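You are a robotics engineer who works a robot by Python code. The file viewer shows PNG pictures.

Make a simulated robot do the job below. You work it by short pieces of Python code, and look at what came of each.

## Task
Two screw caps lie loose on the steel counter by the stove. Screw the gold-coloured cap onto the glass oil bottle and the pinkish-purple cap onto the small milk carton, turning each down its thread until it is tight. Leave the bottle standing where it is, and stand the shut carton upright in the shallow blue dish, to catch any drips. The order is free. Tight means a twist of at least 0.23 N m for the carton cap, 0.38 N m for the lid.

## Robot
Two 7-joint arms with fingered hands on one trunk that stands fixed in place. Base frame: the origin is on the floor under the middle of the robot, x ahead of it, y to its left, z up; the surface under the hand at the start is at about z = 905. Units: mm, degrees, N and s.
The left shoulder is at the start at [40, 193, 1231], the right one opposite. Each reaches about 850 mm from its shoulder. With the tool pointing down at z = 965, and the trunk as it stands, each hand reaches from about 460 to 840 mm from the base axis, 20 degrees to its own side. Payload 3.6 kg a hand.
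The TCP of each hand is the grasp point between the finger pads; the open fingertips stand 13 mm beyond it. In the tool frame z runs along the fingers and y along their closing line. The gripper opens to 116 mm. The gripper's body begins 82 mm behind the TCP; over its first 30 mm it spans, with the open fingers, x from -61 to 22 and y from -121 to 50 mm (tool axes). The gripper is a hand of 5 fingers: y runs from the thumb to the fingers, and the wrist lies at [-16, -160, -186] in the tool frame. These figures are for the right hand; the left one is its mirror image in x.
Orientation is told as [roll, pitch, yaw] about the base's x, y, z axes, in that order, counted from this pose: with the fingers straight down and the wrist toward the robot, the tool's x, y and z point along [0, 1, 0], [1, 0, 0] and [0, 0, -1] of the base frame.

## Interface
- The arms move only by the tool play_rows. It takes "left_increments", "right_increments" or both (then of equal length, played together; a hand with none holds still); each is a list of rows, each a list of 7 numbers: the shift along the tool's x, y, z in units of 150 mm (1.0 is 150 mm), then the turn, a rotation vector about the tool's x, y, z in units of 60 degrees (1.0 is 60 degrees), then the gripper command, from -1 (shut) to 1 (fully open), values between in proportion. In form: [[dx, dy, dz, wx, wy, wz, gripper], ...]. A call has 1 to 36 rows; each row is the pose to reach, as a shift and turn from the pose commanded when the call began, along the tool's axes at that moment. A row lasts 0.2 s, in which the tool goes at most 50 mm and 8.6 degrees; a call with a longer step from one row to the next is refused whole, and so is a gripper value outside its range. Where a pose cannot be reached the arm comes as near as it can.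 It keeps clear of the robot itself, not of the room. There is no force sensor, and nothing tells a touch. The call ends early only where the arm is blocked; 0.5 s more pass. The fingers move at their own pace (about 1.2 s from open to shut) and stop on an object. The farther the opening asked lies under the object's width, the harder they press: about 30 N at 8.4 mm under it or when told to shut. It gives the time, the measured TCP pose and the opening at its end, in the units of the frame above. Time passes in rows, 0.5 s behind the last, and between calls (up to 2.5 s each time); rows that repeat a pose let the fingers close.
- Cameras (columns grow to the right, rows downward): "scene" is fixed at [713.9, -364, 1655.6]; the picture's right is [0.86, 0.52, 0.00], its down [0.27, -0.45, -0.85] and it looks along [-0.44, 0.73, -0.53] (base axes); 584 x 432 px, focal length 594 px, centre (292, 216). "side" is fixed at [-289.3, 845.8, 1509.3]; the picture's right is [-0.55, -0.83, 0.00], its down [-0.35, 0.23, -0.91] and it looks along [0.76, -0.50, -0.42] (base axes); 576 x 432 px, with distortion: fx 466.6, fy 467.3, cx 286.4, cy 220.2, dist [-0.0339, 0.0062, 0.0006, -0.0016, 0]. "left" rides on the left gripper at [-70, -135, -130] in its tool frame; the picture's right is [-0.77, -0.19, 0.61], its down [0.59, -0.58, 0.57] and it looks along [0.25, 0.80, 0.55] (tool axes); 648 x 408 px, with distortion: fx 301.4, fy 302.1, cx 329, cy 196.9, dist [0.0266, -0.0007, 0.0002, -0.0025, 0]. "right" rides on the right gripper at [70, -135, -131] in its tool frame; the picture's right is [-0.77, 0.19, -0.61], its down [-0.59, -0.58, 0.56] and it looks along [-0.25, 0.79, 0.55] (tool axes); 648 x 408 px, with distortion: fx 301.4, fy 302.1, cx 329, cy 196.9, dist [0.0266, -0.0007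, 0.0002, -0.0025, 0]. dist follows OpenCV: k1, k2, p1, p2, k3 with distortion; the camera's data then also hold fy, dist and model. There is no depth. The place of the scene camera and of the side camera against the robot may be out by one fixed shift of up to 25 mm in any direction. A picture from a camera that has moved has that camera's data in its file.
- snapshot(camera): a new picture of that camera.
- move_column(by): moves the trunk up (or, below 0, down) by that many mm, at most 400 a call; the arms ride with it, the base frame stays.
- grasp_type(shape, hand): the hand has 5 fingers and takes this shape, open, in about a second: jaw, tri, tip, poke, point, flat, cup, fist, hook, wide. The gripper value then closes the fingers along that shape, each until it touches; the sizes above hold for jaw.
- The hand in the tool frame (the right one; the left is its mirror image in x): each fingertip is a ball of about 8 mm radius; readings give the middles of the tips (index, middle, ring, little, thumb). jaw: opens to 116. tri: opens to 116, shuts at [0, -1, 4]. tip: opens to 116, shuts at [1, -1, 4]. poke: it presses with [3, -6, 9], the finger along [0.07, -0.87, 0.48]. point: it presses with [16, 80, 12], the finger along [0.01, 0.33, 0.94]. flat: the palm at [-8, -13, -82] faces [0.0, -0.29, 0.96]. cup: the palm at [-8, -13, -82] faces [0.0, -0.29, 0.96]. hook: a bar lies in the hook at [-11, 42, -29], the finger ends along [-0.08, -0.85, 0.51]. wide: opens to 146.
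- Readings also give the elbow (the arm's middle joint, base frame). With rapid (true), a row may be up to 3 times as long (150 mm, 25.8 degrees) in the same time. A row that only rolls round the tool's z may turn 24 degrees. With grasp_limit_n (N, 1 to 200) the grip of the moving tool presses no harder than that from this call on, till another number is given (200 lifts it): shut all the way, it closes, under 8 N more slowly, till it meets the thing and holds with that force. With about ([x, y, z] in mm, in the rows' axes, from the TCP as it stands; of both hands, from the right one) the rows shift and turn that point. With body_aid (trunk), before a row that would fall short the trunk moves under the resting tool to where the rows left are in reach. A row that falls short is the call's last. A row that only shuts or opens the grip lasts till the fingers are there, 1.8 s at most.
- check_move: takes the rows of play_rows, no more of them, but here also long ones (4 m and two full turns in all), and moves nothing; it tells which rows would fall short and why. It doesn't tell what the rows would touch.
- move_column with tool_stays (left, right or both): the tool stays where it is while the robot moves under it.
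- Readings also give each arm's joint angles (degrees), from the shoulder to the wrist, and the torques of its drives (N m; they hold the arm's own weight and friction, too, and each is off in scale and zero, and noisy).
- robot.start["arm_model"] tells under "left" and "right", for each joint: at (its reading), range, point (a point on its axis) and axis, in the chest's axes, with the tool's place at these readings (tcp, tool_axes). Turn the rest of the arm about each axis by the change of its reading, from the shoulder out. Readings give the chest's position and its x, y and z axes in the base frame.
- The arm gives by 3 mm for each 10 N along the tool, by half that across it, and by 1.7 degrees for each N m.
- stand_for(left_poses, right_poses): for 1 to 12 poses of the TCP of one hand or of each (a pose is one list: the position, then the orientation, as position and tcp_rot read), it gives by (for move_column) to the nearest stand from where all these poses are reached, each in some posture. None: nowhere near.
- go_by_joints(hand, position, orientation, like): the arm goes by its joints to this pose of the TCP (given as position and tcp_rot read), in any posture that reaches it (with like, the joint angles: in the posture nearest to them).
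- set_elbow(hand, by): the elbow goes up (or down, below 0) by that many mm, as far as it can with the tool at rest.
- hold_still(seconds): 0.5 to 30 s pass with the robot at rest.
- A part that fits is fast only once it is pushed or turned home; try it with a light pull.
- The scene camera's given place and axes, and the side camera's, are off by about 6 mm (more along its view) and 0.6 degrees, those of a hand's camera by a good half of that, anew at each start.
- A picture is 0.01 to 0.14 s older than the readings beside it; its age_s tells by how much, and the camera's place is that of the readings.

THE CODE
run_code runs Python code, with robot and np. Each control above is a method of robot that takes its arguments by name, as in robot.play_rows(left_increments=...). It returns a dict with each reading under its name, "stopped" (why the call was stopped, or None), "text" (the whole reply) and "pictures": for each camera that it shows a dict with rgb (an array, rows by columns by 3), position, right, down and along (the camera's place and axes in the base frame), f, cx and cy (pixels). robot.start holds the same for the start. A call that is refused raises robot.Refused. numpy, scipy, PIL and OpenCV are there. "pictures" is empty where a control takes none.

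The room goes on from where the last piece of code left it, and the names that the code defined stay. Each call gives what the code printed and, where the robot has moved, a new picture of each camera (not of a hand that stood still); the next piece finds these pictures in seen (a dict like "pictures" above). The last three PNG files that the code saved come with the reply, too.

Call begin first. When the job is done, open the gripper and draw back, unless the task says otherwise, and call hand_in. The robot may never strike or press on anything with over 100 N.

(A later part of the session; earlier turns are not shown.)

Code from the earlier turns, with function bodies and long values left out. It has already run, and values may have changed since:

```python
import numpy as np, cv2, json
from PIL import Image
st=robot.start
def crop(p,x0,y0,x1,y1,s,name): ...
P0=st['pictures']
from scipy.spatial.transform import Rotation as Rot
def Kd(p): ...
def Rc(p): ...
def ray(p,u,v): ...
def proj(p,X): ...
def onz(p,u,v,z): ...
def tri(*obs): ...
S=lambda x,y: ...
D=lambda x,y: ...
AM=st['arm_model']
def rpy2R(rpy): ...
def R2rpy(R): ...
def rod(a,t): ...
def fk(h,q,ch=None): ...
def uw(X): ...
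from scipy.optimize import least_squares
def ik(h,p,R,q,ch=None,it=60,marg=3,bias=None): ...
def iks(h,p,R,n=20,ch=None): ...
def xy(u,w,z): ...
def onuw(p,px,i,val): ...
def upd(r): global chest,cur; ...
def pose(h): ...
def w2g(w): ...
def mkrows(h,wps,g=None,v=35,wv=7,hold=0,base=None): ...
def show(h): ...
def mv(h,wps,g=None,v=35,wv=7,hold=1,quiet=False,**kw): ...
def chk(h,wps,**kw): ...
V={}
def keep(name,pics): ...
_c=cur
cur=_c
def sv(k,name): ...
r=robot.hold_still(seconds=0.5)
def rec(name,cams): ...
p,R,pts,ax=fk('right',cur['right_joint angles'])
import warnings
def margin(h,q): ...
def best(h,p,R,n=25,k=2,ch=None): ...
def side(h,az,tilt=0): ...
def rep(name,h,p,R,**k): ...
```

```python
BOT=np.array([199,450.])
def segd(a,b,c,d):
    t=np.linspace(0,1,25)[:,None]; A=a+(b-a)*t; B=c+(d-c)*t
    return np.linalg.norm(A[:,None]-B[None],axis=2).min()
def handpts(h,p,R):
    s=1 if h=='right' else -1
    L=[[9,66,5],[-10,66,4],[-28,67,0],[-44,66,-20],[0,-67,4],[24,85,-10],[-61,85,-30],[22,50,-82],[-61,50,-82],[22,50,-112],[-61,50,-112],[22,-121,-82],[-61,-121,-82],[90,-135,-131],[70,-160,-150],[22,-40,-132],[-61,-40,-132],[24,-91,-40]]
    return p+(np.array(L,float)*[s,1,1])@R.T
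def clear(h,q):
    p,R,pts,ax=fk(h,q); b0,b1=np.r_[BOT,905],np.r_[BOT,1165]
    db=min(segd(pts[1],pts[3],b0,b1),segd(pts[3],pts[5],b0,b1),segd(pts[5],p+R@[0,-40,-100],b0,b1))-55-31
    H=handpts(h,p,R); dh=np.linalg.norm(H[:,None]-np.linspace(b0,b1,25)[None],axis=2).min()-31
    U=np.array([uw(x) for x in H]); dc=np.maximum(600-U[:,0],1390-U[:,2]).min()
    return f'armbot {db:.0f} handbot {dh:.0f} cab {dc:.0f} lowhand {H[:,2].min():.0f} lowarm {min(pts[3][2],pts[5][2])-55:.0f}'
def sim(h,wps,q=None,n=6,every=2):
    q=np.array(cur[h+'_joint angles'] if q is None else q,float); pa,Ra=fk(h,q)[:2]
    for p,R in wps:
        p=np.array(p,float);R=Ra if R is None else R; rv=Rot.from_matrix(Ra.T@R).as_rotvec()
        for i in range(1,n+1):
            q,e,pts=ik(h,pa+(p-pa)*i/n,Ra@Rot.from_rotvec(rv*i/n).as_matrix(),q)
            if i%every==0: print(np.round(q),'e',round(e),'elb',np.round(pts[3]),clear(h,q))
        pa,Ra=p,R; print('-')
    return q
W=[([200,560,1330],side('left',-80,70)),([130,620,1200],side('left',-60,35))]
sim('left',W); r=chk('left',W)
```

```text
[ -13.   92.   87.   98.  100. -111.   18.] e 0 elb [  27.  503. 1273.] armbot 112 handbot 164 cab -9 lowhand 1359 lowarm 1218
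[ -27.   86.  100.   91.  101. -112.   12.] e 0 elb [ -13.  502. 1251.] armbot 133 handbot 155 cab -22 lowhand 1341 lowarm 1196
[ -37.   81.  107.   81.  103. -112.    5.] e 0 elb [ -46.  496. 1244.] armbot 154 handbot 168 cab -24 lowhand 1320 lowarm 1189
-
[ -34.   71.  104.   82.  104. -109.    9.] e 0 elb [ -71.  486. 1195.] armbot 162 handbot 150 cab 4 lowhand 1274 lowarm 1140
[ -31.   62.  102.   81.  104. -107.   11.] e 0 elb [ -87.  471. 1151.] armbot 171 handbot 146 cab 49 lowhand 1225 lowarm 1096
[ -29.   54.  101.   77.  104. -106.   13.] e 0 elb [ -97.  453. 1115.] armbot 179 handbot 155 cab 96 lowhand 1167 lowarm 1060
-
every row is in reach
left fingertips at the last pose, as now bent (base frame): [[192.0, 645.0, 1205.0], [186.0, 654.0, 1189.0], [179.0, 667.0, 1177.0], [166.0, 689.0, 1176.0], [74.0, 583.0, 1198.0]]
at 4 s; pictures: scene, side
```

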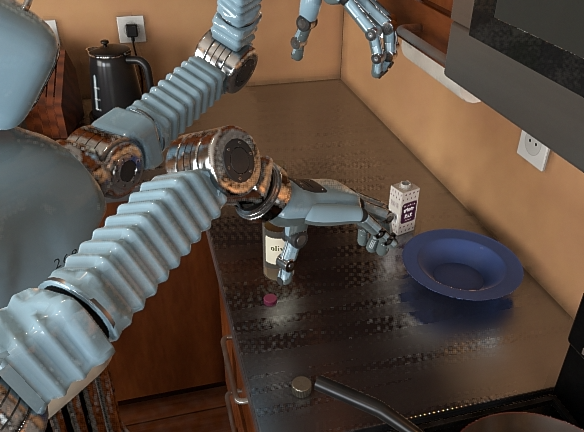

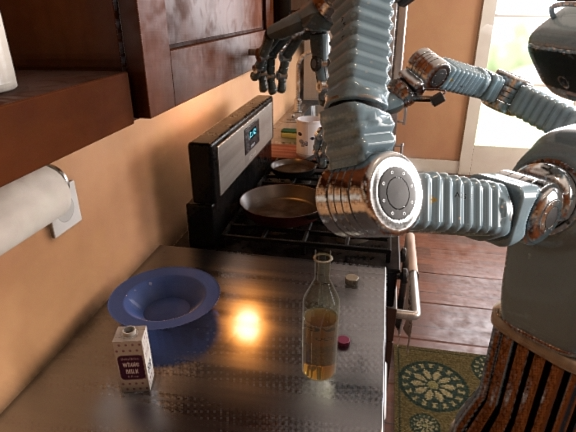

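```python
W=[([170,490,1320],side('left',-85,75))]
sim('left',W); mv('left',W,hold=3); rec('v3',['left'])
print(clear('left',cur['left_joint angles']))
```

```text
[ -16.   92.   91.  103.  103. -111.   21.] e 0 elb [  21.  503. 1273.] armbot 116 handbot 162 cab 5 lowhand 1356 lowarm 1218
[ -31.   83.  105.  102.  108. -112.   17.] e 0 elb [ -30.  499. 1245.] armbot 143 handbot 146 cab 27 lowhand 1335 lowarm 1190
[ -40.   74.  112.   99.  112. -112.   11.] e 0 elb [ -79.  486. 1224.] armbot 172 handbot 130 cab 39 lowhand 1313 lowarm 1169
-
left [ 169.4  491.4 1318.9] [-14.8  -0.2   5.1] w 116.0 q [ -33.    73.5  108.9  100.9  109.5 -115.1   12.5] elb [ -64.5  491.  1217.8] t 6.3
armbot 164 handbot 129 cab 39 lowhand 1312 lowarm 1163
at 6 s; pictures: scene, left, side
```

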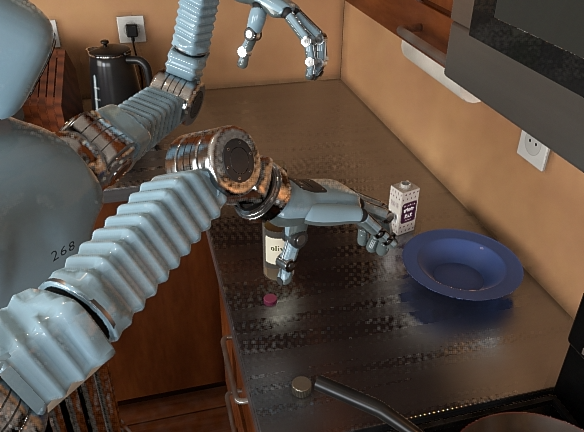

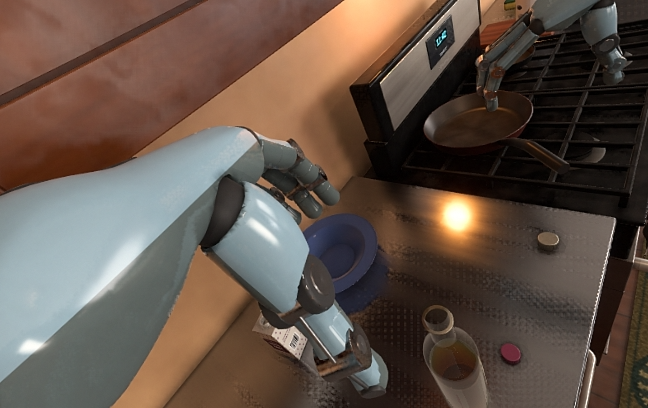

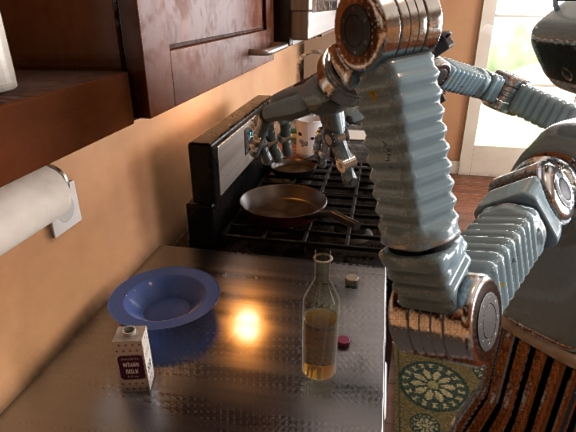

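```python
W=[([150,570,1260],side('left',-60,65))]
sim('left',W,every=6); mv('left',W,hold=3); rec('v4',['left']); sv('v4_left','a.png')
W=[([130,620,1190],side('left',-45,40))]
sim('left',W,every=6); mv('left',W,hold=3); rec('v5',['left'])
print(clear('left',cur['left_joint angles']))
```

```text
[ -36.   60.  106.  102.   96. -106.   18.] e 0 elb [-111.  461. 1165.] armbot 167 handbot 133 cab 35 lowhand 1248 lowarm 1110
-
left [ 151.7  568.5 1260.6] [-25.3  -0.1  29.8] w 116.0 q [-43.1  57.2 104.5 103.3 100.7 -99.1  16.9] elb [-136.1  449.  1180.4] t 7.9
[-34.  43.  99.  97.  98. -91.  22.] e 0 elb [-139.  410. 1099.] armbot 177 handbot 137 cab 110 lowhand 1163 lowarm 1044
-
left [ 128.3  619.4 1190.7] [-49.6   0.4  45.1] w 116.0 q [-34.8  42.7  99.1  97.5  98.1 -91.5  22.3] elb [-140.6  409.3 1099. ] t 10.3
armbot 178 handbot 137 cab 109 lowhand 1165 lowarm 1046
at 10 s; pictures: scene, left, side, a.png
```

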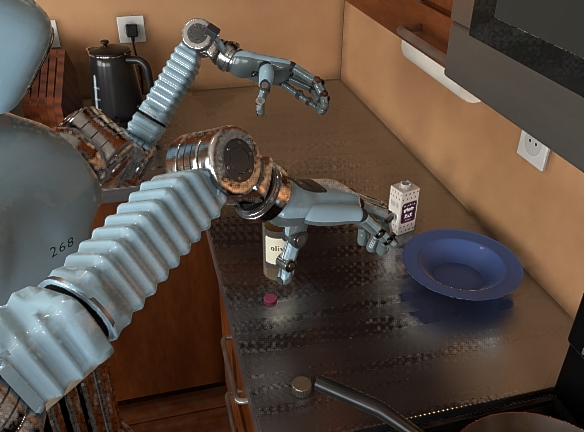

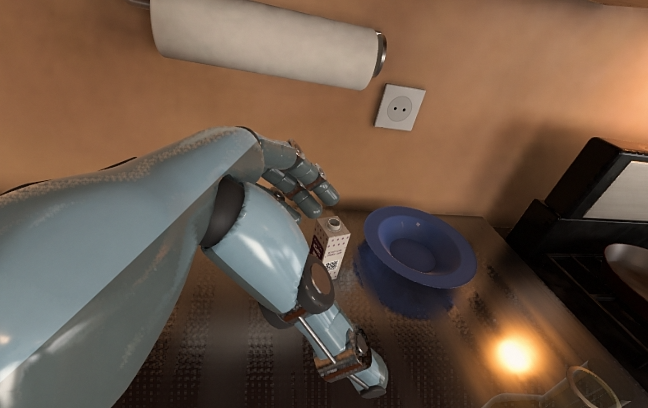

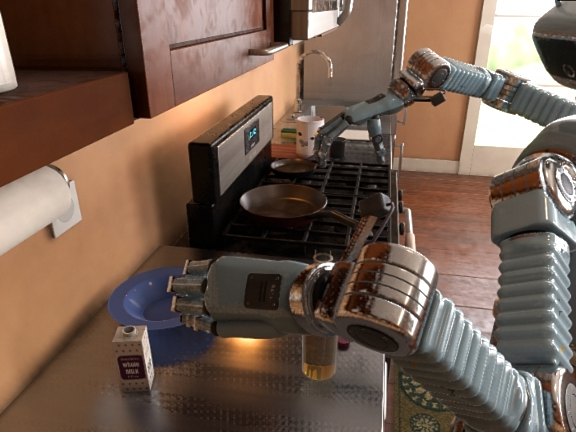

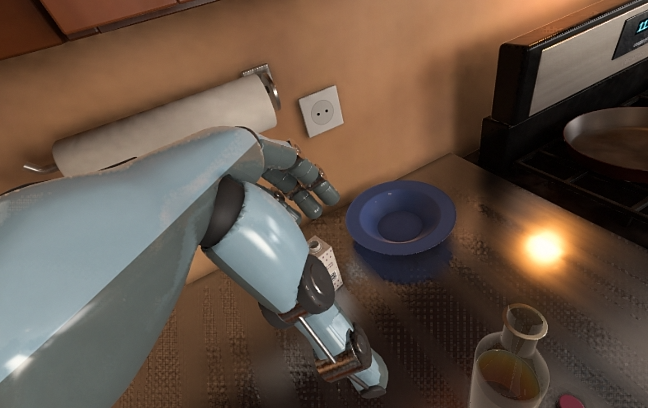

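```python
def simj(h,qs,n=6):
    q=np.array(cur[h+'_joint angles'],float)
    for q1 in qs:
        for i in range(1,n+1):
            qi=q+(np.array(q1)-q)*i/n; p,R,pts,ax=fk(h,qi); print(np.round(qi),np.round(p),np.round(R2rpy(R)),clear(h,qi))
        q=np.array(q1,float); print('-')
qa=np.array([85,40,-55,105,-98,20,-140.]); qb=np.array([85,40,-55,105,82,-20,40.])
simj('right',[qa,qb],4)
for y in (30,60,80): rep(f'gold {y}','right',[388,209,920],rpy2R([0,0,y]),k=3)
for y in (60,80): rep(f'pink {y}','right',[234,363,920],rpy2R([0,0,y]),k=3)
```

```text
[  93.   37.  -58.  106. -101.   50. -146.] [ 429.  209. 1223.] [ 8. -9. 65.] armbot 312 handbot 271 cab 88 lowhand 1209 lowarm 1252
[  90.   38.  -57.  106. -100.   40. -144.] [ 430.  224. 1249.] [ 16. -17.  63.] armbot 323 handbot 283 cab 83 lowhand 1226 lowarm 1239
[  88.   39.  -56.  105.  -99.   30. -142.] [ 434.  230. 1280.] [ 25. -25.  60.] armbot 340 handbot 304 cab 68 lowhand 1249 lowarm 1227
[  85.   40.  -55.  105.  -98.   20. -140.] [ 441.  228. 1313.] [ 35. -32.  56.] armbot 362 handbot 325 cab 40 lowhand 1275 lowarm 1215
-
[ 85.  40. -55. 105. -53.  10. -95.] [ 410.  224. 1409.] [116.  12.  50.] armbot 371 handbot 316 cab 64 lowhand 1297 lowarm 1215
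[ 85.  40. -55. 105.  -8.   0. -50.] [ 481.  209. 1435.] [-150.   21.  102.] armbot 367 handbot 321 cab 61 lowhand 1315 lowarm 1215
[ 85.  40. -55. 105.  37. -10.  -5.] [ 507.  215. 1363.] [-73. -27. 114.] armbot 363 handbot 346 cab 63 lowhand 1257 lowarm 1215
[ 85.  40. -55. 105.  82. -20.  40.] [ 441.  228. 1313.] [ 35. -32.  56.] armbot 362 handbot 325 cab 40 lowhand 1275 lowarm 1215
-
gold 30 [ 76.  12. -90. 109.  19. -80.  93.] m 35 elb [ 349. -154. 1160.] wr [ 257.  115. 1106.]
gold 30 [ 59.  10. -77. 109.  10. -85.  73.] m 30 elb [ 308. -169. 1078.] wr [ 257.  115. 1106.]
gold 30 [ 58.   9. -76. 109.   9. -85.  73.] m 30 elb [ 307. -169. 1076.] wr [ 257.  115. 1106.]
gold 60 [ 44.  13. -58. 108.  27. -65.  23.] m 36 elb [ 264. -210. 1026.] wr [ 322.   62. 1106.]
gold 60 [ 45.  14. -59. 108.  27. -65.  25.] m 36 elb [ 269. -212. 1032.] wr [ 322.   62. 1106.]
gold 60 [ 57.  20. -70. 108.  29. -58.  39.] m 36 elb [ 310. -226. 1082.] wr [ 322.   62. 1106.]
gold 80 [ 57.  21. -66. 100.  55. -48.   3.] m 44 elb [ 314. -234. 1090.] wr [ 376.   48. 1106.]
gold 80 [ 62.  23. -71. 100.  56. -44.   7.] m 44 elb [ 326. -237. 1111.] wr [ 376.   48. 1106.]
gold 80 [ 64.  24. -73. 100.  57. -42.   9.] m 44 elb [ 331. -237. 1121.] wr [ 376.   49. 1106.]
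pink 60 [ 91. -12. -96.  95.  26. -61.  90.] m 11 elb [ 311.  -16. 1203.] wr [ 168.  216. 1106.]
pink 60 [ 92. -12. -96.  95.  26. -61.  90.] m 11 elb [ 311.  -15. 1207.] wr [ 168.  216. 1106.]
pink 60 [ 47. -15. -76.  95.   7. -74.  44.] m 8 elb [ 223.  -58. 1031.] wr [ 168.  216. 1106.]
pink 80 [ 64.  -7. -80.  94.  31. -55.  36.] m 16 elb [ 293.  -78. 1091.] wr [ 222.  203. 1106.]
pink 80 [ 61.  -7. -78.  94.  30. -57.  33.] m 16 elb [ 285.  -79. 1079.] wr [ 222.  203. 1106.]
pink 80 [ 51. -10. -72.  93.  27. -62.  22.] m 13 elb [ 252.  -78. 1043.] wr [ 222.  203. 1106.]
at 10 s; pictures: none, as the robot has not moved
```

```python
qa=np.array([75,45,-55,120,-98,12,-135.]); qb=np.array([75,45,-55,120,82,-12,45.])
simj('right',[qa,qb],4)
p,R,pts,ax=fk('right',qa); print(pts)
qa=np.array([80,65,-60,100,-98,12,-135.]); qb=np.array([80,65,-60,100,82,-12,45.])
simj('right',[qa,qb],4)
p,R,pts,ax=fk('right',qa); print(pts)
```

```text
[  91.   38.  -58.  110. -101.   48. -145.] [ 410.  206. 1211.] [11. -9. 66.] armbot 304 handbot 255 cab 102 lowhand 1197 lowarm 1240
[  85.   40.  -57.  113. -100.   36. -142.] [ 390.  214. 1230.] [ 22. -18.  65.] armbot 309 handbot 251 cab 113 lowhand 1206 lowarm 1217
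[  80.   43.  -56.  117.  -99.   24. -138.] [ 372.  212. 1255.] [ 34. -26.  62.] armbot 320 handbot 258 cab 106 lowhand 1223 lowarm 1195
[  75.   45.  -55.  120.  -98.   12. -135.] [ 357.  200. 1286.] [ 47. -33.  57.] armbot 337 handbot 281 cab 110 lowhand 1229 lowarm 1174
-
[ 75.  45. -55. 120. -53.   6. -90.] [ 352.  190. 1362.] [125.  17.  58.] armbot 343 handbot 259 cab 128 lowhand 1239 lowarm 1174
[ 75.  45. -55. 120.  -8.   0. -45.] [ 414.  187. 1365.] [-141.   20.  114.] armbot 332 handbot 275 cab 138 lowhand 1254 lowarm 1174
[ 75.  45. -55. 120.  37.  -6.   0.] [ 418.  197. 1303.] [-66. -32. 121.] armbot 330 handbot 272 cab 144 lowhand 1207 lowarm 1174
[ 75.  45. -55. 120.  82. -12.  45.] [ 357.  200. 1286.] [ 47. -33.  57.] armbot 337 handbot 281 cab 110 lowhand 1229 lowarm 1174
-
[[  35.3 -125.  1249.7]
 [  55.5 -188.7 1262.8]
 [ 134.9 -236.7 1250.9]
 [ 335.6 -324.8 1228.8]
 [ 367.9 -236.  1249.6]
 [ 374.5  -45.5 1294.5]
 [ 377.8    9.3 1295.9]]
[  92.   43.  -59.  105. -101.   48. -145.] [ 479.  168. 1224.] [ 9. -9. 57.] armbot 368 handbot 345 cab 90 lowhand 1209 lowarm 1254
[  88.   50.  -59.  103. -100.   36. -142.] [ 529.  131. 1248.] [ 19. -17.  48.] armbot 437 handbot 430 cab 99 lowhand 1224 lowarm 1246
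[  84.   58.  -60.  102.  -99.   24. -138.] [ 576.   79. 1273.] [ 28. -25.  37.] armbot 509 handbot 496 cab 67 lowhand 1242 lowarm 1239
[  80.   65.  -60.  100.  -98.   12. -135.] [ 614.   13. 1300.] [ 38. -31.  26.] armbot 576 handbot 563 cab 95 lowhand 1260 lowarm 1236
-
[ 80.  65. -60. 100. -53.   6. -90.] [ 602.   19. 1376.] [116.  18.  19.] armbot 576 handbot 579 cab 93 lowhand 1261 lowarm 1236
[ 80.  65. -60. 100.  -8.   0. -45.] [ 650.  -20. 1385.] [-144.   28.   76.] armbot 576 handbot 535 cab 92 lowhand 1270 lowarm 1236
[ 80.  65. -60. 100.  37.  -6.   0.] [ 660.  -23. 1324.] [-68. -25.  86.] armbot 572 handbot 558 cab 97 lowhand 1236 lowarm 1236
[ 80.  65. -60. 100.  82. -12.  45.] [ 614.   13. 1300.] [ 38. -31.  26.] armbot 576 handbot 563 cab 95 lowhand 1260 lowarm 1236
-
[[  35.3 -125.  1249.7]
 [  55.9 -188.2 1264.4]
 [ 118.3 -257.7 1271.1]
 [ 285.  -400.3 1291.2]
 [ 363.2 -345.7 1306.7]
 [ 481.1 -191.6 1333.7]
 [ 516.4 -149.7 1330.1]]
at 10 s; pictures: none, as the robot has not moved
```

```python
def gj(h,q):
    p,R,pts,ax=fk(h,q)
    r=upd(robot.go_by_joints(hand=h,position=p.tolist(),orientation=R2rpy(R).tolist(),like=[float(x) for x in q])); show(h); return r
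qa=np.array([78,48,-56,116,-98,12,-135.]); qb=np.array([78,48,-56,116,82,-12,45.])
gj('right',qa); upd(robot.hold_still(seconds=0.5)); rec('v6',['right']); sv('v6_right','a.png')
gj('right',qb); upd(robot.hold_still(seconds=0.5)); rec('v7',['right'])
```

```text
right [ 405.3  187.7 1294.7] [ 43.7 -33.2  53.3] w 116.0 q [ 109.6   55.5  -95.5  116.7  -82.   -18.6 -135.8] elb [ 313.1 -322.1 1393.2] t 12.5
right [ 403.9  187.1 1294.6] [ 44.1 -32.8  53.1] w 116.0 q [ 83.1  51.  -63.4 116.4  77.1  -5.7  53.1] elb [ 327.8 -338.1 1280.4] t 16.6
at 17 s; pictures: scene, right, side, a.png
```

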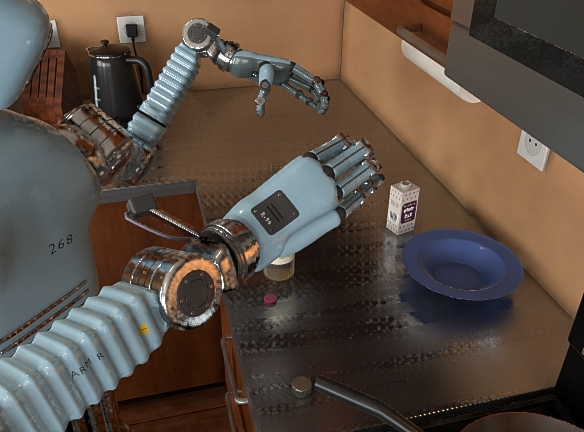

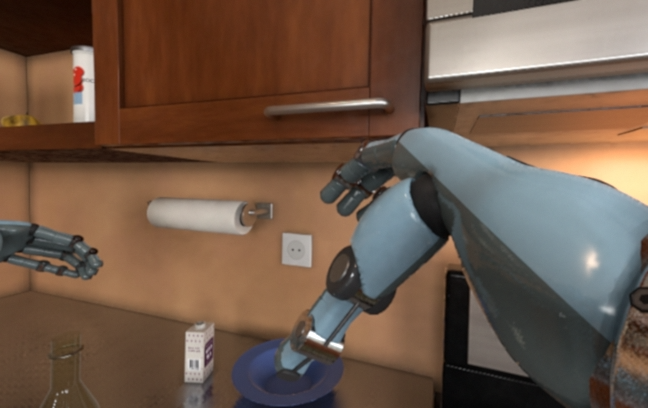

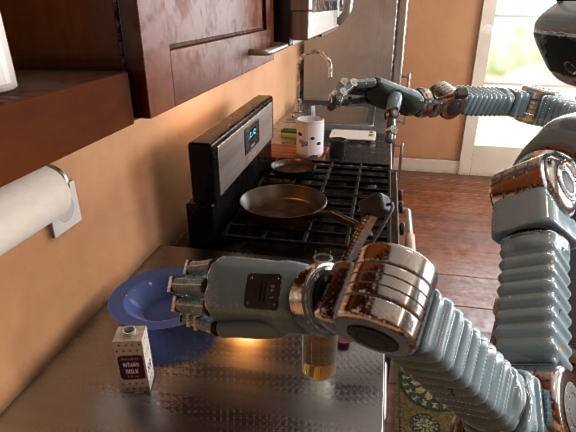

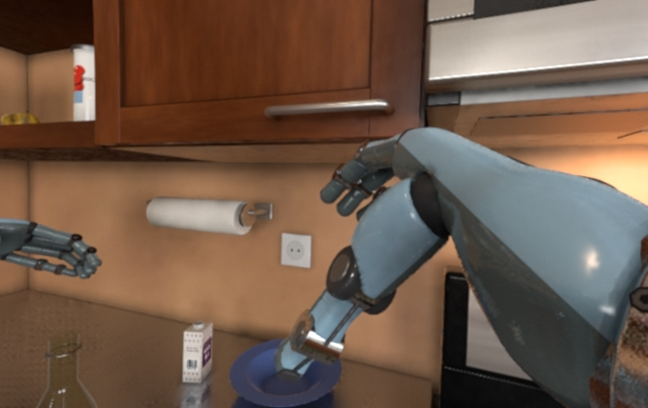

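```python
W=[([370,240,1200],rpy2R([0,0,80]))]
sim('right',W,every=2); mv('right',W,hold=3); rec('v8',['right']); sv('v8_right','a.png')
W=[([370,250,1080],rpy2R([0,0,65]))]
sim('right',W,every=6); mv('right',W,hold=3); rec('v9',['right']); sv('v9_right','b.png')
W=[([400,180,1080],rpy2R([0,0,35]))]
sim('right',W,every=6); mv('right',W,hold=3); rec('v10',['right'])
```

```text
[ 95.  49. -70. 113.  99. -15.  27.] e 0 elb [ 338. -312. 1330.] armbot 335 handbot 275 cab 93 lowhand 1231 lowarm 1275
[103.  43. -74. 109.  98. -28.  23.] e 0 elb [ 345. -268. 1366.] armbot 293 handbot 223 cab 106 lowhand 1212 lowarm 1311
[113.  34. -78. 104.  98. -39.  20.] e 0 elb [ 343. -209. 1400.] armbot 242 handbot 177 cab 93 lowhand 1195 lowarm 1331
-
right [ 371.6  239.7 1198.7] [ 0.   0.2 80.1] w 116.0 q [ 154.2   23.8 -128.2  103.3   54.4   19.2   90.9] elb [ 212.6 -115.2 1546.4] t 19.8
[ 123.   24. -104.  112.   46.  -27.   88.] e 0 elb [ 329. -143. 1425.] armbot 196 handbot 186 cab 178 lowhand 1075 lowarm 1211
-
right [ 369.5  252.1 1082. ] [-0.2 -0.5 64.9] w 116.0 q [ 122.2   24.2 -103.1  112.2   45.4  -28.1   88.4] elb [ 330.1 -145.4 1423.7] t 21.5
[ 121.   27. -101.  122.   47.  -57.  109.] e 0 elb [ 332. -162. 1424.] armbot 252 handbot 249 cab 198 lowhand 1075 lowarm 1211
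-
right [ 400.9  178.9 1080.7] [ 0.   0.1 34.9] w 116.0 q [ 120.7   27.1 -100.4  122.1   47.1  -57.5  109.1] elb [ 334.8 -160.3 1424.5] t 23.1
at 23 s; pictures: scene, right, side, a.png, b.png
```

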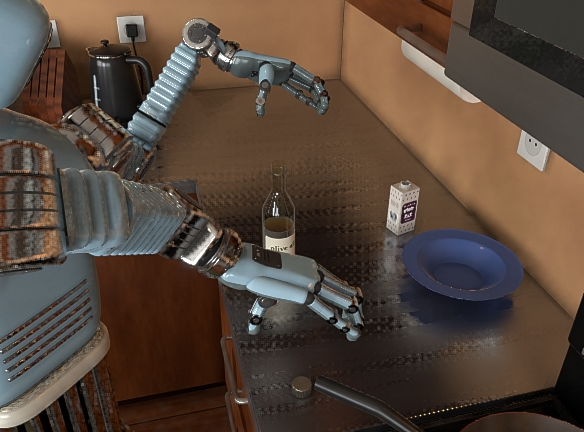

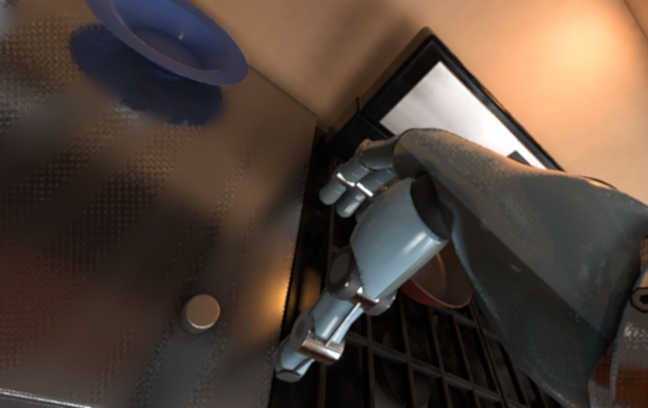

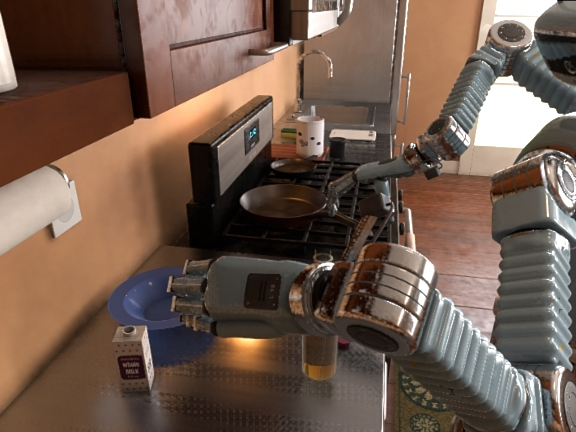

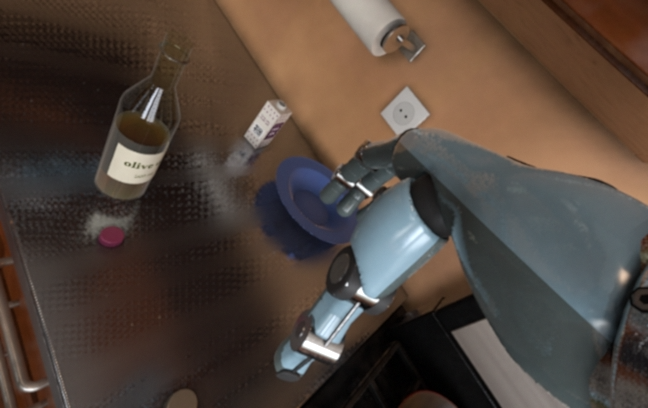

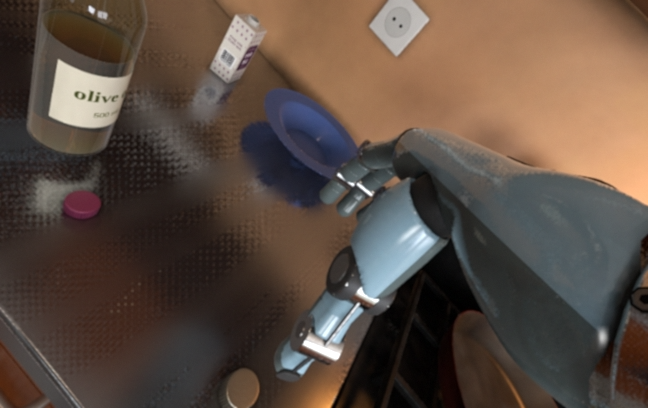

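```python
from PIL import ImageDraw
def patch(p,c,r=24,s=6,gain=1.0):
    x0,y0=int(round(c[0]))-r,int(round(c[1]))-r
    a=np.asarray(p['rgb']).astype(np.uint8)
    im=Image.fromarray(a).crop((x0,y0,x0+2*r,y0+2*r)).resize((2*r*s,2*r*s),Image.BICUBIC)
    if gain!=1: im=Image.fromarray((255*(np.asarray(im)/255.)**(1/gain)).astype(np.uint8))
    return im,x0,y0
def mosaic(items,name,r=24,s=6,cols=5,gain=1.3,draw=None):
    W=2*r*s; rows=(len(items)+cols-1)//cols; M=Image.new('RGB',(W*cols,W*rows)); org={}
    for i,(k,c) in enumerate(items):
        im,x0,y0=patch(V[k],c,r,s,gain); d=ImageDraw.Draw(im); d.text((2,2),f'{i} {k} {x0},{y0}',fill=(0,255,0))
        if draw:
            for pts,col in draw(k):
                for u,v in pts:
                    X,Y=(u-x0+.5)*s-.5,(v-y0+.5)*s-.5; d.ellipse((X-.8,Y-.8,X+.8,Y+.8),fill=col)
        M.paste(im,((i%cols)*W,(i//cols)*W)); org[i]=(k,x0,y0,(i%cols)*W,(i//cols)*W,s)
    M.save(name); return org
def px(org,i,X,Y):
    k,x0,y0,ox,oy,s=org[i]; return k,x0+(X-ox+.5)/s-.5,y0+(Y-oy+.5)/s-.5
def at(X,ks): return [(k,proj(V[k],X)[0]) for k in ks]
GK=['v0_scene','v0_side','v0_left','v3_left','v1_right','v2_right','v9_right','v10_right']
PK=['v0_scene','v0_side','v3_left','v2_right','v8_right','v9_right']
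o1=mosaic(at([388,209,925],GK)+at([234,363,920],PK),'a.png',r=28,s=5)
SK=['v0_scene','v0_left','v4_left','v5_left','v2_right','v6_right','v7_right','v8_right','v9_right']
o2=mosaic(at(xy(953,132,1155),SK),'b.png',r=36,s=4)
o3=mosaic(at([198,452,1150],['v0_scene','v0_side','v3_left','v4_left','v5_left','v6_right','v7_right','v8_right'])+at([345,724,1030],['v0_scene','v0_side','v5_left','v2_right','v7_right','v8_right','v9_right']),'c.png',r=36,s=4)
```

```text
at 23 s; pictures: a.png, b.png, c.png
```

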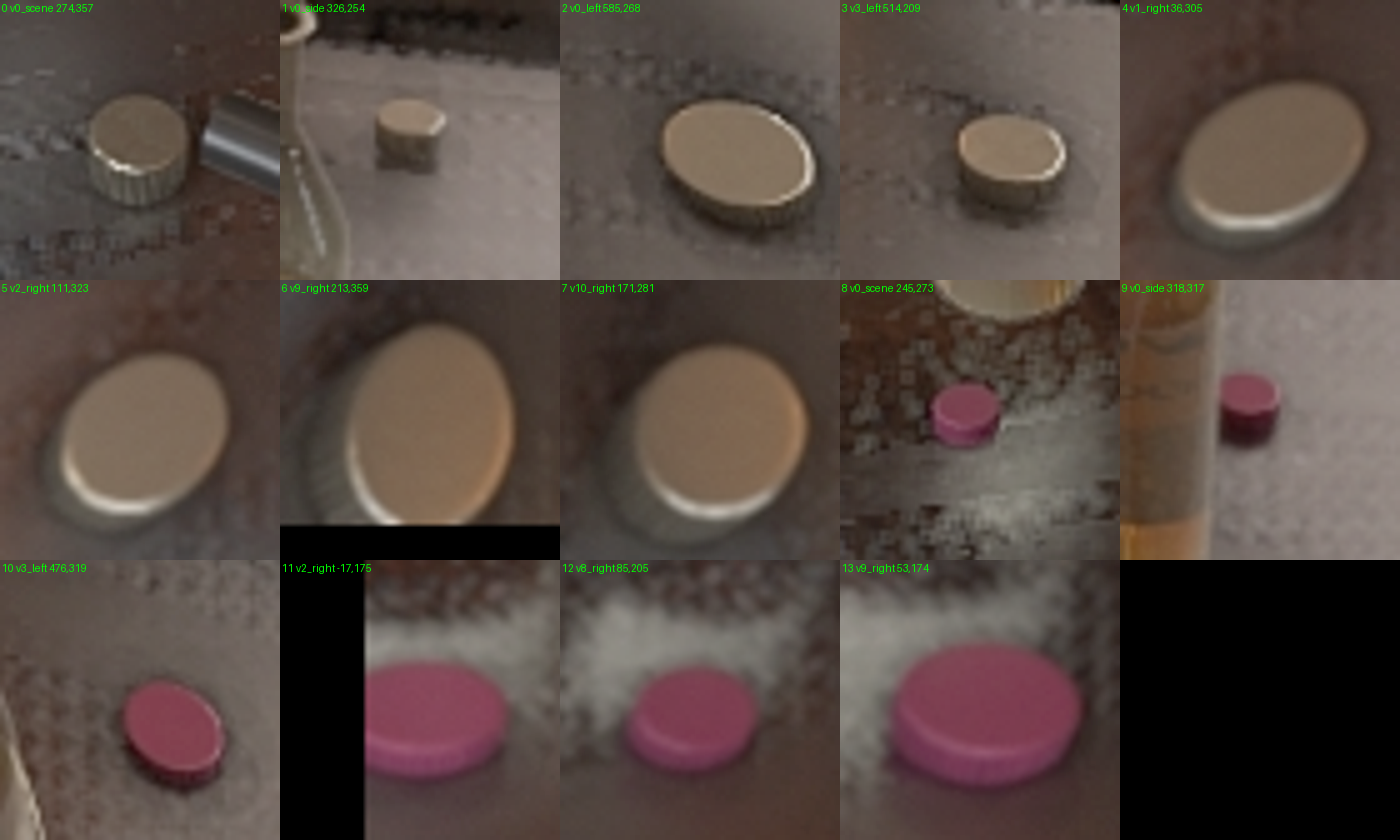

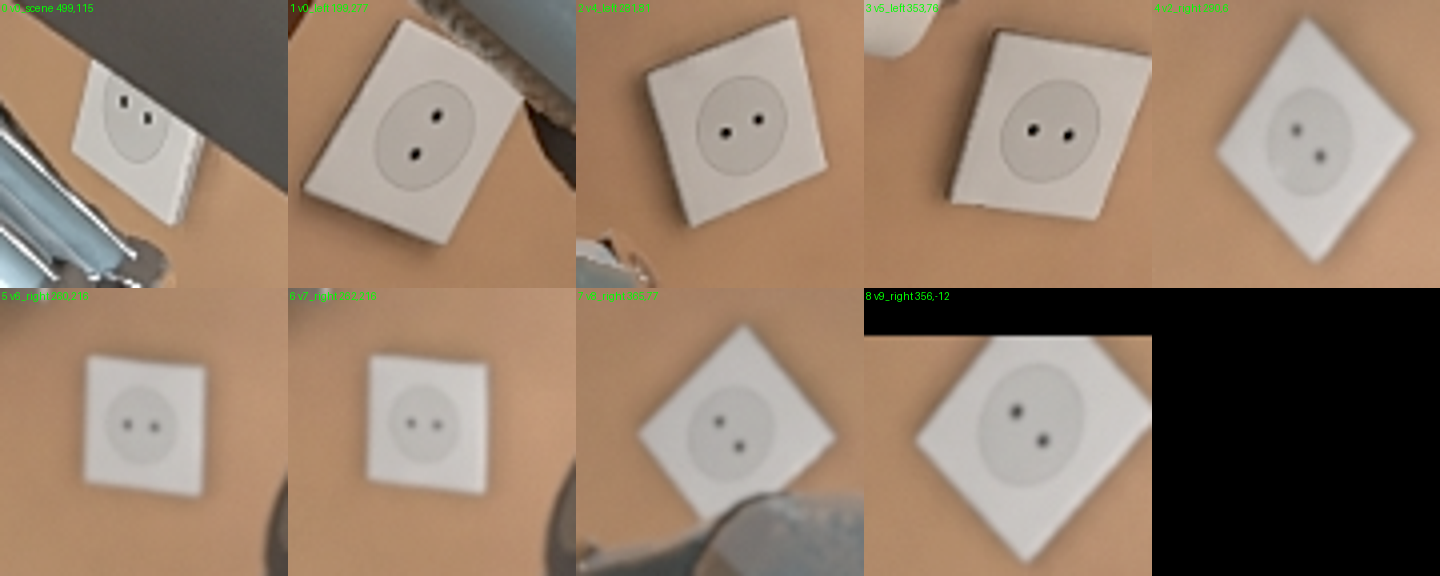

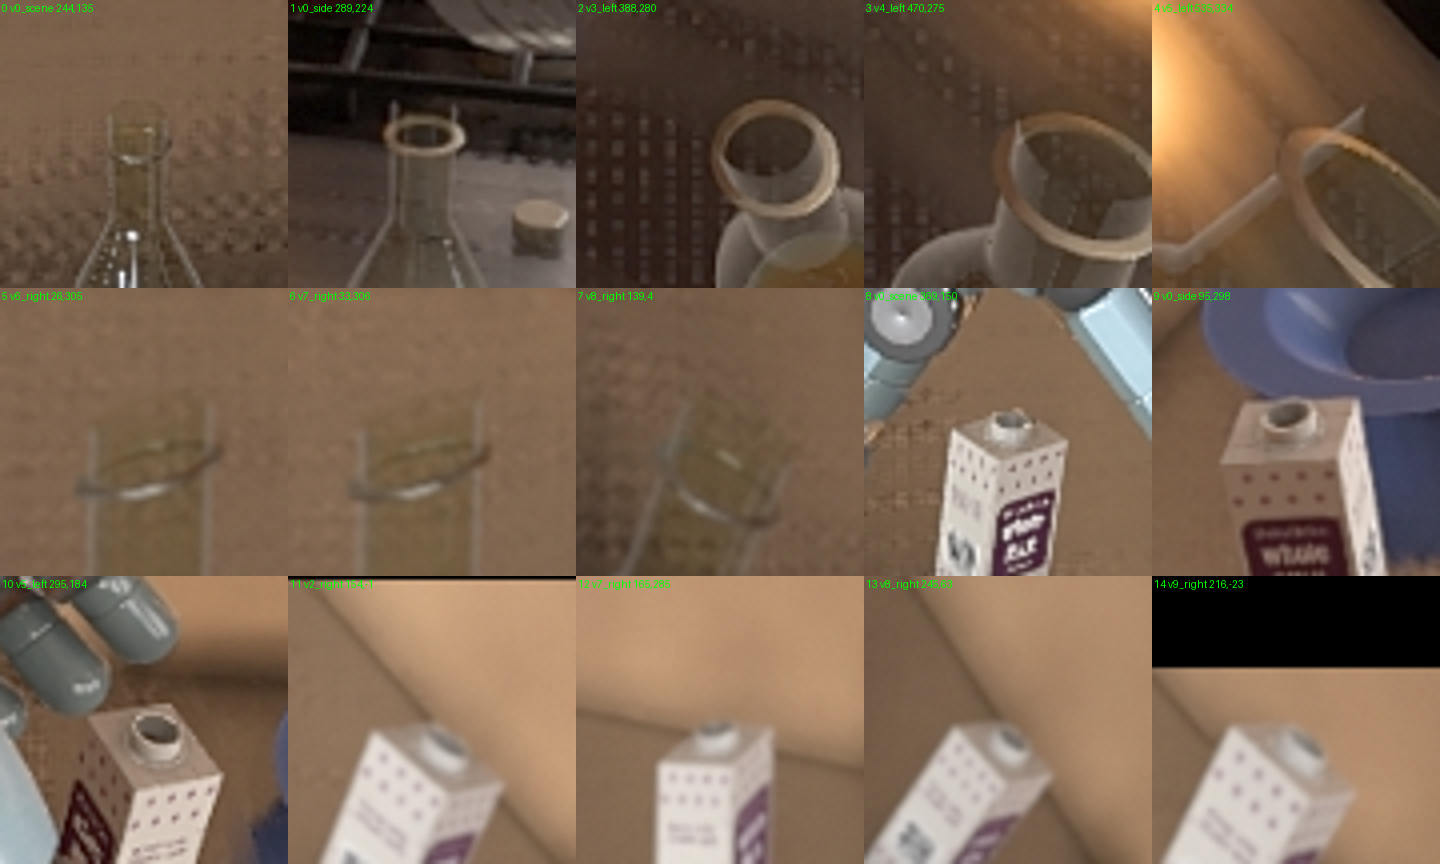

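```python
OBS=[]
def add(name,org,d):
    for i,(X,Y) in d.items(): OBS.append((name,*px(org,i,X,Y)))
add('gold',o1,{0:(138,135),1:(411,117),2:(739,154),3:(1011,147),4:(1273,156),5:(145,435),6:(431,428),7:(722,432)})
add('pink',o1,{8:(966,405),9:(1250,394),10:(174,728),12:(696,713),13:(988,701)})
add('sL',o2,{0:(124,101),1:(415,154),2:(726,132),3:(1033,130),4:(1297,130),5:(128,425),6:(411,423),7:(719,421),8:(1017,411)})
add('sR',o2,{0:(148,118),1:(437,116),2:(758,119),3:(1068,135),4:(1320,156),5:(155,427),6:(437,425),7:(740,446),8:(1043,441)})
add('ring',o3,{0:(139,145),1:(425,136),2:(776,158),3:(1080,184),5:(149,470),6:(420,469),7:(718,485)})
add('spout',o3,{8:(1010,420),9:(1290,414),10:(156,733),11:(447,743),12:(714,731),13:(1013,742),14:(1304,743)})
add('c2',o3,{8:(951,432),9:(1346,457),10:(138,791),11:(375,731),12:(657,761),13:(955,726),14:(1229,727)})
add('c1',o3,{8:(1003,463),9:(1361,399),10:(223,772),12:(729,765)})
add('c3',o3,{8:(1068,441),9:(1243,401),10:(172,706),11:(504,782),12:(774,731),13:(1053,775),14:(1355,793)})
add('c4',o3,{9:(1222,462),10:(89,716)})
CN=['scene','side','left','right']
MOUNT={}
for h in ('left','right'):
    L=[p for p in V.values() if p['cam']==h]
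    offs=np.array([p['tool'][1].T@(p['position']-p['tool'][0]) for p in L]); rs=Rot.from_matrix([p['tool'][1].T@Rc(p) for p in L])
    MOUNT[h]=(offs.mean(0),rs.mean().as_matrix()); print(h,offs.mean(0),offs.std(0),np.degrees((rs*rs.mean().inv()).as_rotvec()).std(0)*100)
CAL={c:np.zeros(6) for c in CN}; MIX=0.5
def cc(p,cal=None,dv=None,mix=None):
    mix=MIX if mix is None else mix
    c=(cal or CAL)[p['cam']]; R=Rc(p); o=np.array(p['position'],float)
    if 'tool' in p:
        t,Rt=p['tool']; o2=t+Rt@MOUNT[p['cam']][0]; R2=Rt@MOUNT[p['cam']][1]
        o=o*(1-mix)+o2*mix; R=R@Rot.from_rotvec(mix*Rot.from_matrix(R.T@R2).as_rotvec()).as_matrix()
    if dv is not None: c=c+dv
    o=o+R@c[:3]; R=R@Rot.from_rotvec(np.radians(c[3:])).as_matrix()
    q=dict(p); q.update(position=o,right=R[:,0],down=R[:,1],along=R[:,2]); return q
def BA(mix,sv_=(0.5,0.05),verbose=True):
    names=sorted({o[0] for o in OBS}); ks=sorted({o[1] for o in OBS}); hk=[k for k in ks if 'tool' in V[k]]
    X0=np.array([tri(*[(V[k],u,v) for n,k,u,v in OBS if n==nm])[0] for nm in names])
    def unpack(x): return {c:x[6*i:6*i+6] for i,c in enumerate(CN)},x[24:27],x[27:27+3*len(names)].reshape(-1,3)+X0,dict(zip(hk,x[27+3*len(names):].reshape(-1,6)))
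    def f(x,ret=False):
        cal,sh,X,dv=unpack(x); r=[];rr={}
        for k in ks:
            p=cc(V[k],cal,dv.get(k),mix); ob=[o for o in OBS if o[1]==k]
            e=proj(p,X[[names.index(o[0]) for o in ob]])-np.array([o[2:] for o in ob]); r+=list(e.ravel()/0.35); rr[k]=e
        if ret: return rr
        for c in CN[:2]: r+=list((cal[c][:3]-Rc(V['v0_'+c]).T@sh)/[4,4,7])+list(cal[c][3:]/0.4)
        for c in CN[2:]: r+=list(cal[c][:3]/2.5)+list(cal[c][3:]/0.3)
        r+=list(sh/12)
        for k in hk: r+=list(dv[k][:3]/sv_[0])+list(dv[k][3:]/sv_[1])
        return np.array(r)
    s=least_squares(f,np.zeros(27+3*len(names)+6*len(hk)),loss='soft_l1',f_scale=2,max_nfev=15)
    cal,sh,X,dv=unpack(s.x); print('mix',mix,'cost',s.cost)
    if verbose:
        for c in CN: print(c,np.round(cal[c],2).tolist())
        for n,x in zip(names,X): print(n,x)
        print({k:round(float(np.abs(e).max()),1) for k,e in f(s.x,True).items()})
    return cal,dict(zip(names,X)),dv
for m in (0,1): BA(m,verbose=False)
CAL,LM,DV=BA(0.5)
```

```text
left [ -70.5 -136.3 -130.4] [0.4 0.5 0.2] [6.2 2.7 8.5]
right [  69.6 -134.2 -130. ] [0.9 0.6 1. ] [5.6 9.4 7.6]
mix 0 cost 69.29186077736313
mix 1 cost 64.98156693124669
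mix 0.5 cost 105.84484112117181
scene [0.16, -0.19, 1.6, -0.32, 0.01, 0.15]
side [0.09, 0.09, -1.42, -0.33, 0.44, -0.13]
left [-0.53, -1.16, 5.53, 0.11, -0.08, -0.42]
right [-0.18, 0.3, -4.53, 0.43, 0.19, -0.14]
c1 [ 352.6  690.8 1023.8]
c2 [ 319.1  708.4 1023.1]
c3 [ 376.7  731.1 1021.8]
c4 [ 348.7  750.9 1018.6]
gold [387.6 205.1 929.6]
pink [232.6 359.3 924.4]
ring [ 200.1  442.3 1145.4]
sL [ 568.1  758.8 1169.8]
sR [ 581.7  745.7 1169.7]
spout [ 347.2  720.3 1030.2]
{'v0_left': 0.2, 'v0_scene': 1.8, 'v0_side': 2.4, 'v10_right': 0.1, 'v1_right': 0.0, 'v2_right': 0.8, 'v3_left': 0.8, 'v4_left': 0.2, 'v5_left': 1.2, 'v6_right': 0.2, 'v7_right': 0.7, 'v8_right': 0.5, 'v9_right': 0.6}
at 23 s; pictures: none, as the robot has not moved
```

```python
def gn(f,x,it=5,eps=1e-3):
    x=np.array(x,float)
    for i in range(it):
        r=f(x); J=np.array([(f(x+eps*e)-r)/eps for e in np.eye(len(x))]).T
        w=1/np.sqrt(np.maximum(1,np.abs(r)/2)) if i>0 else np.ones_like(r)
        dx=np.linalg.lstsq(J*w[:,None],-r*w,rcond=None)[0]; x+=dx
    class S:pass
    s=S(); s.x=x; s.r=f(x); s.cost=0.5*(s.r**2).sum(); s.cov=np.linalg.pinv(J.T@J); return s
import inspect
def BA(mix,sv_=(0.5,0.05),verbose=True):
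    names=sorted({o[0] for o in OBS}); ks=sorted({o[1] for o in OBS}); hk=[k for k in ks if 'tool' in V[k]]
    X0=np.array([tri(*[(V[k],u,v) for n,k,u,v in OBS if n==nm])[0] for nm in names])
    def unpack(x): return {c:x[6*i:6*i+6] for i,c in enumerate(CN)},x[24:27],x[27:27+3*len(names)].reshape(-1,3)+X0,dict(zip(hk,x[27+3*len(names):].reshape(-1,6)))
    def f(x,ret=False):
        cal,sh,X,dv=unpack(x); r=[];rr={}
        for k in ks:
            p=cc(V[k],cal,dv.get(k),mix); ob=[o for o in OBS if o[1]==k]
            e=proj(p,X[[names.index(o[0]) for o in ob]])-np.array([o[2:] for o in ob]); r+=list(e.ravel()/0.35); rr[k]=e
        if ret: return rr
        for c in CN[:2]: r+=list((cal[c][:3]-Rc(V['v0_'+c]).T@sh)/[4,4,7])+list(cal[c][3:]/0.4)
        for c in CN[2:]: r+=list(cal[c][:3]/2.5)+list(cal[c][3:]/0.3)
        r+=list(sh/12)
        for k in hk: r+=list(dv[k][:3]/sv_[0])+list(dv[k][3:]/sv_[1])
        return np.array(r)
    s=gn(f,np.zeros(27+3*len(names)+6*len(hk)),4)
    cal,sh,X,dv=unpack(s.x); print('mix',mix,'cost',s.cost); sd=np.sqrt(np.diag(s.cov))
    if verbose:
        for i,c in enumerate(CN): print(c,np.round(cal[c],2).tolist(),np.round(sd[6*i:6*i+6],2).tolist())
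        for i,(n,x) in enumerate(zip(names,X)): print(n,x,sd[27+3*i:30+3*i])
        print({k:round(float(np.abs(e).max()),1) for k,e in f(s.x,True).items()})
    return cal,dict(zip(names,X)),dv
for m in (0,1): BA(m,verbose=False)
CAL,LM,DV=BA(0.5)
```

```text
mix 0 cost 69.835160305437
mix 1 cost 69.176813285889
mix 0.5 cost 63.60233668012125
scene [-11.69, 3.12, 10.77, -0.21, 0.66, -0.18] [2.89, 3.32, 2.65, 0.17, 0.15, 0.1]
side [7.87, 6.25, -12.26, 0.12, 0.03, 0.26] [2.44, 2.69, 2.75, 0.18, 0.15, 0.13]
left [-2.93, -0.62, 5.14, 0.17, 0.03, -0.41] [1.3, 1.2, 1.13, 0.1, 0.11, 0.1]
right [0.24, 1.62, -5.8, 0.6, 0.16, -0.15] [0.88, 1.1, 0.81, 0.1, 0.08, 0.08]
c1 [ 353.5  693.1 1022.3] [1.1 1.4 1.3]
c2 [ 318.5  710.7 1022.8] [1.1 1.5 1.2]
c3 [ 376.3  733.3 1021.7] [1.1 1.5 1.3]
c4 [ 343.1  752.4 1021.7] [1.7 1.6 1.7]
gold [387.9 204.7 928.4] [1.  0.6 1.4]
pink [232.1 359.8 922.4] [0.9 0.8 1.3]
ring [ 199.3  443.3 1144.5] [0.9 0.9 0.9]
sL [ 567.4  759.5 1170.7] [1.4 1.7 1.1]
sR [ 581.1  746.4 1170.6] [1.4 1.7 1.1]
spout [ 346.7  722.6 1030. ] [1.1 1.5 1.2]
{'v0_left': 0.2, 'v0_scene': 0.6, 'v0_side': 1.0, 'v10_right': 0.1, 'v1_right': 0.1, 'v2_right': 0.6, 'v3_left': 0.5, 'v4_left': 0.2, 'v5_left': 0.6, 'v6_right': 0.3, 'v7_right': 0.8, 'v8_right': 0.5, 'v9_right': 0.5}
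at 23 s; pictures: none, as the robot has not moved
```

```python
def C(k): return cc(V[k],CAL,DV.get(k))
def circ(c,r,n=40,R=np.eye(3)):
    t=np.linspace(0,2*np.pi,n,endpoint=False); return np.array(c,float)+(np.c_[r*np.cos(t),r*np.sin(t),0*t])@R.T
def ball(p,c,r,n=30):
    d=np.array(c)-p['position']; d/=np.linalg.norm(d); a=np.cross(d,[0.3,0.2,1]); a/=np.linalg.norm(a)
    return proj(p,circ(c,r,n,np.array([a,np.cross(d,a),d]).T))
def dr(k):
    p=C(k); out=[]
    for c,r,hh in ((LM['gold'],16,18),(LM['pink'],12,12)):
        out+=[(proj(p,circ(c,r)),(0,255,0)),(proj(p,circ(c-[0,0,hh],r)),(255,255,0))]
    return out
o=mosaic([(k,proj(C(k),LM['gold'])[0]) for k in GK]+[(k,proj(C(k),LM['pink'])[0]) for k in PK],'a.png',r=28,s=5,draw=dr)
def drf(k):
    p=C(k); t,R=V[k]['tool']; h=V[k]['cam']; p0=V[k]
    return [(ball(p,t+R@np.array(f),8),(0,255,0)) for f in st[h+'_fingertips']]+[(ball(p0,t+R@np.array(f),8),(255,0,0)) for f in st[h+'_fingertips']]
o=mosaic([('v4_left',(320,195)),('v4_left',(365,365)),('v9_right',(340,195)),('v9_right',(295,355))],'b.png',r=42,s=6,cols=2,draw=drf)
```

```text
at 23 s; pictures: a.png, b.png
```

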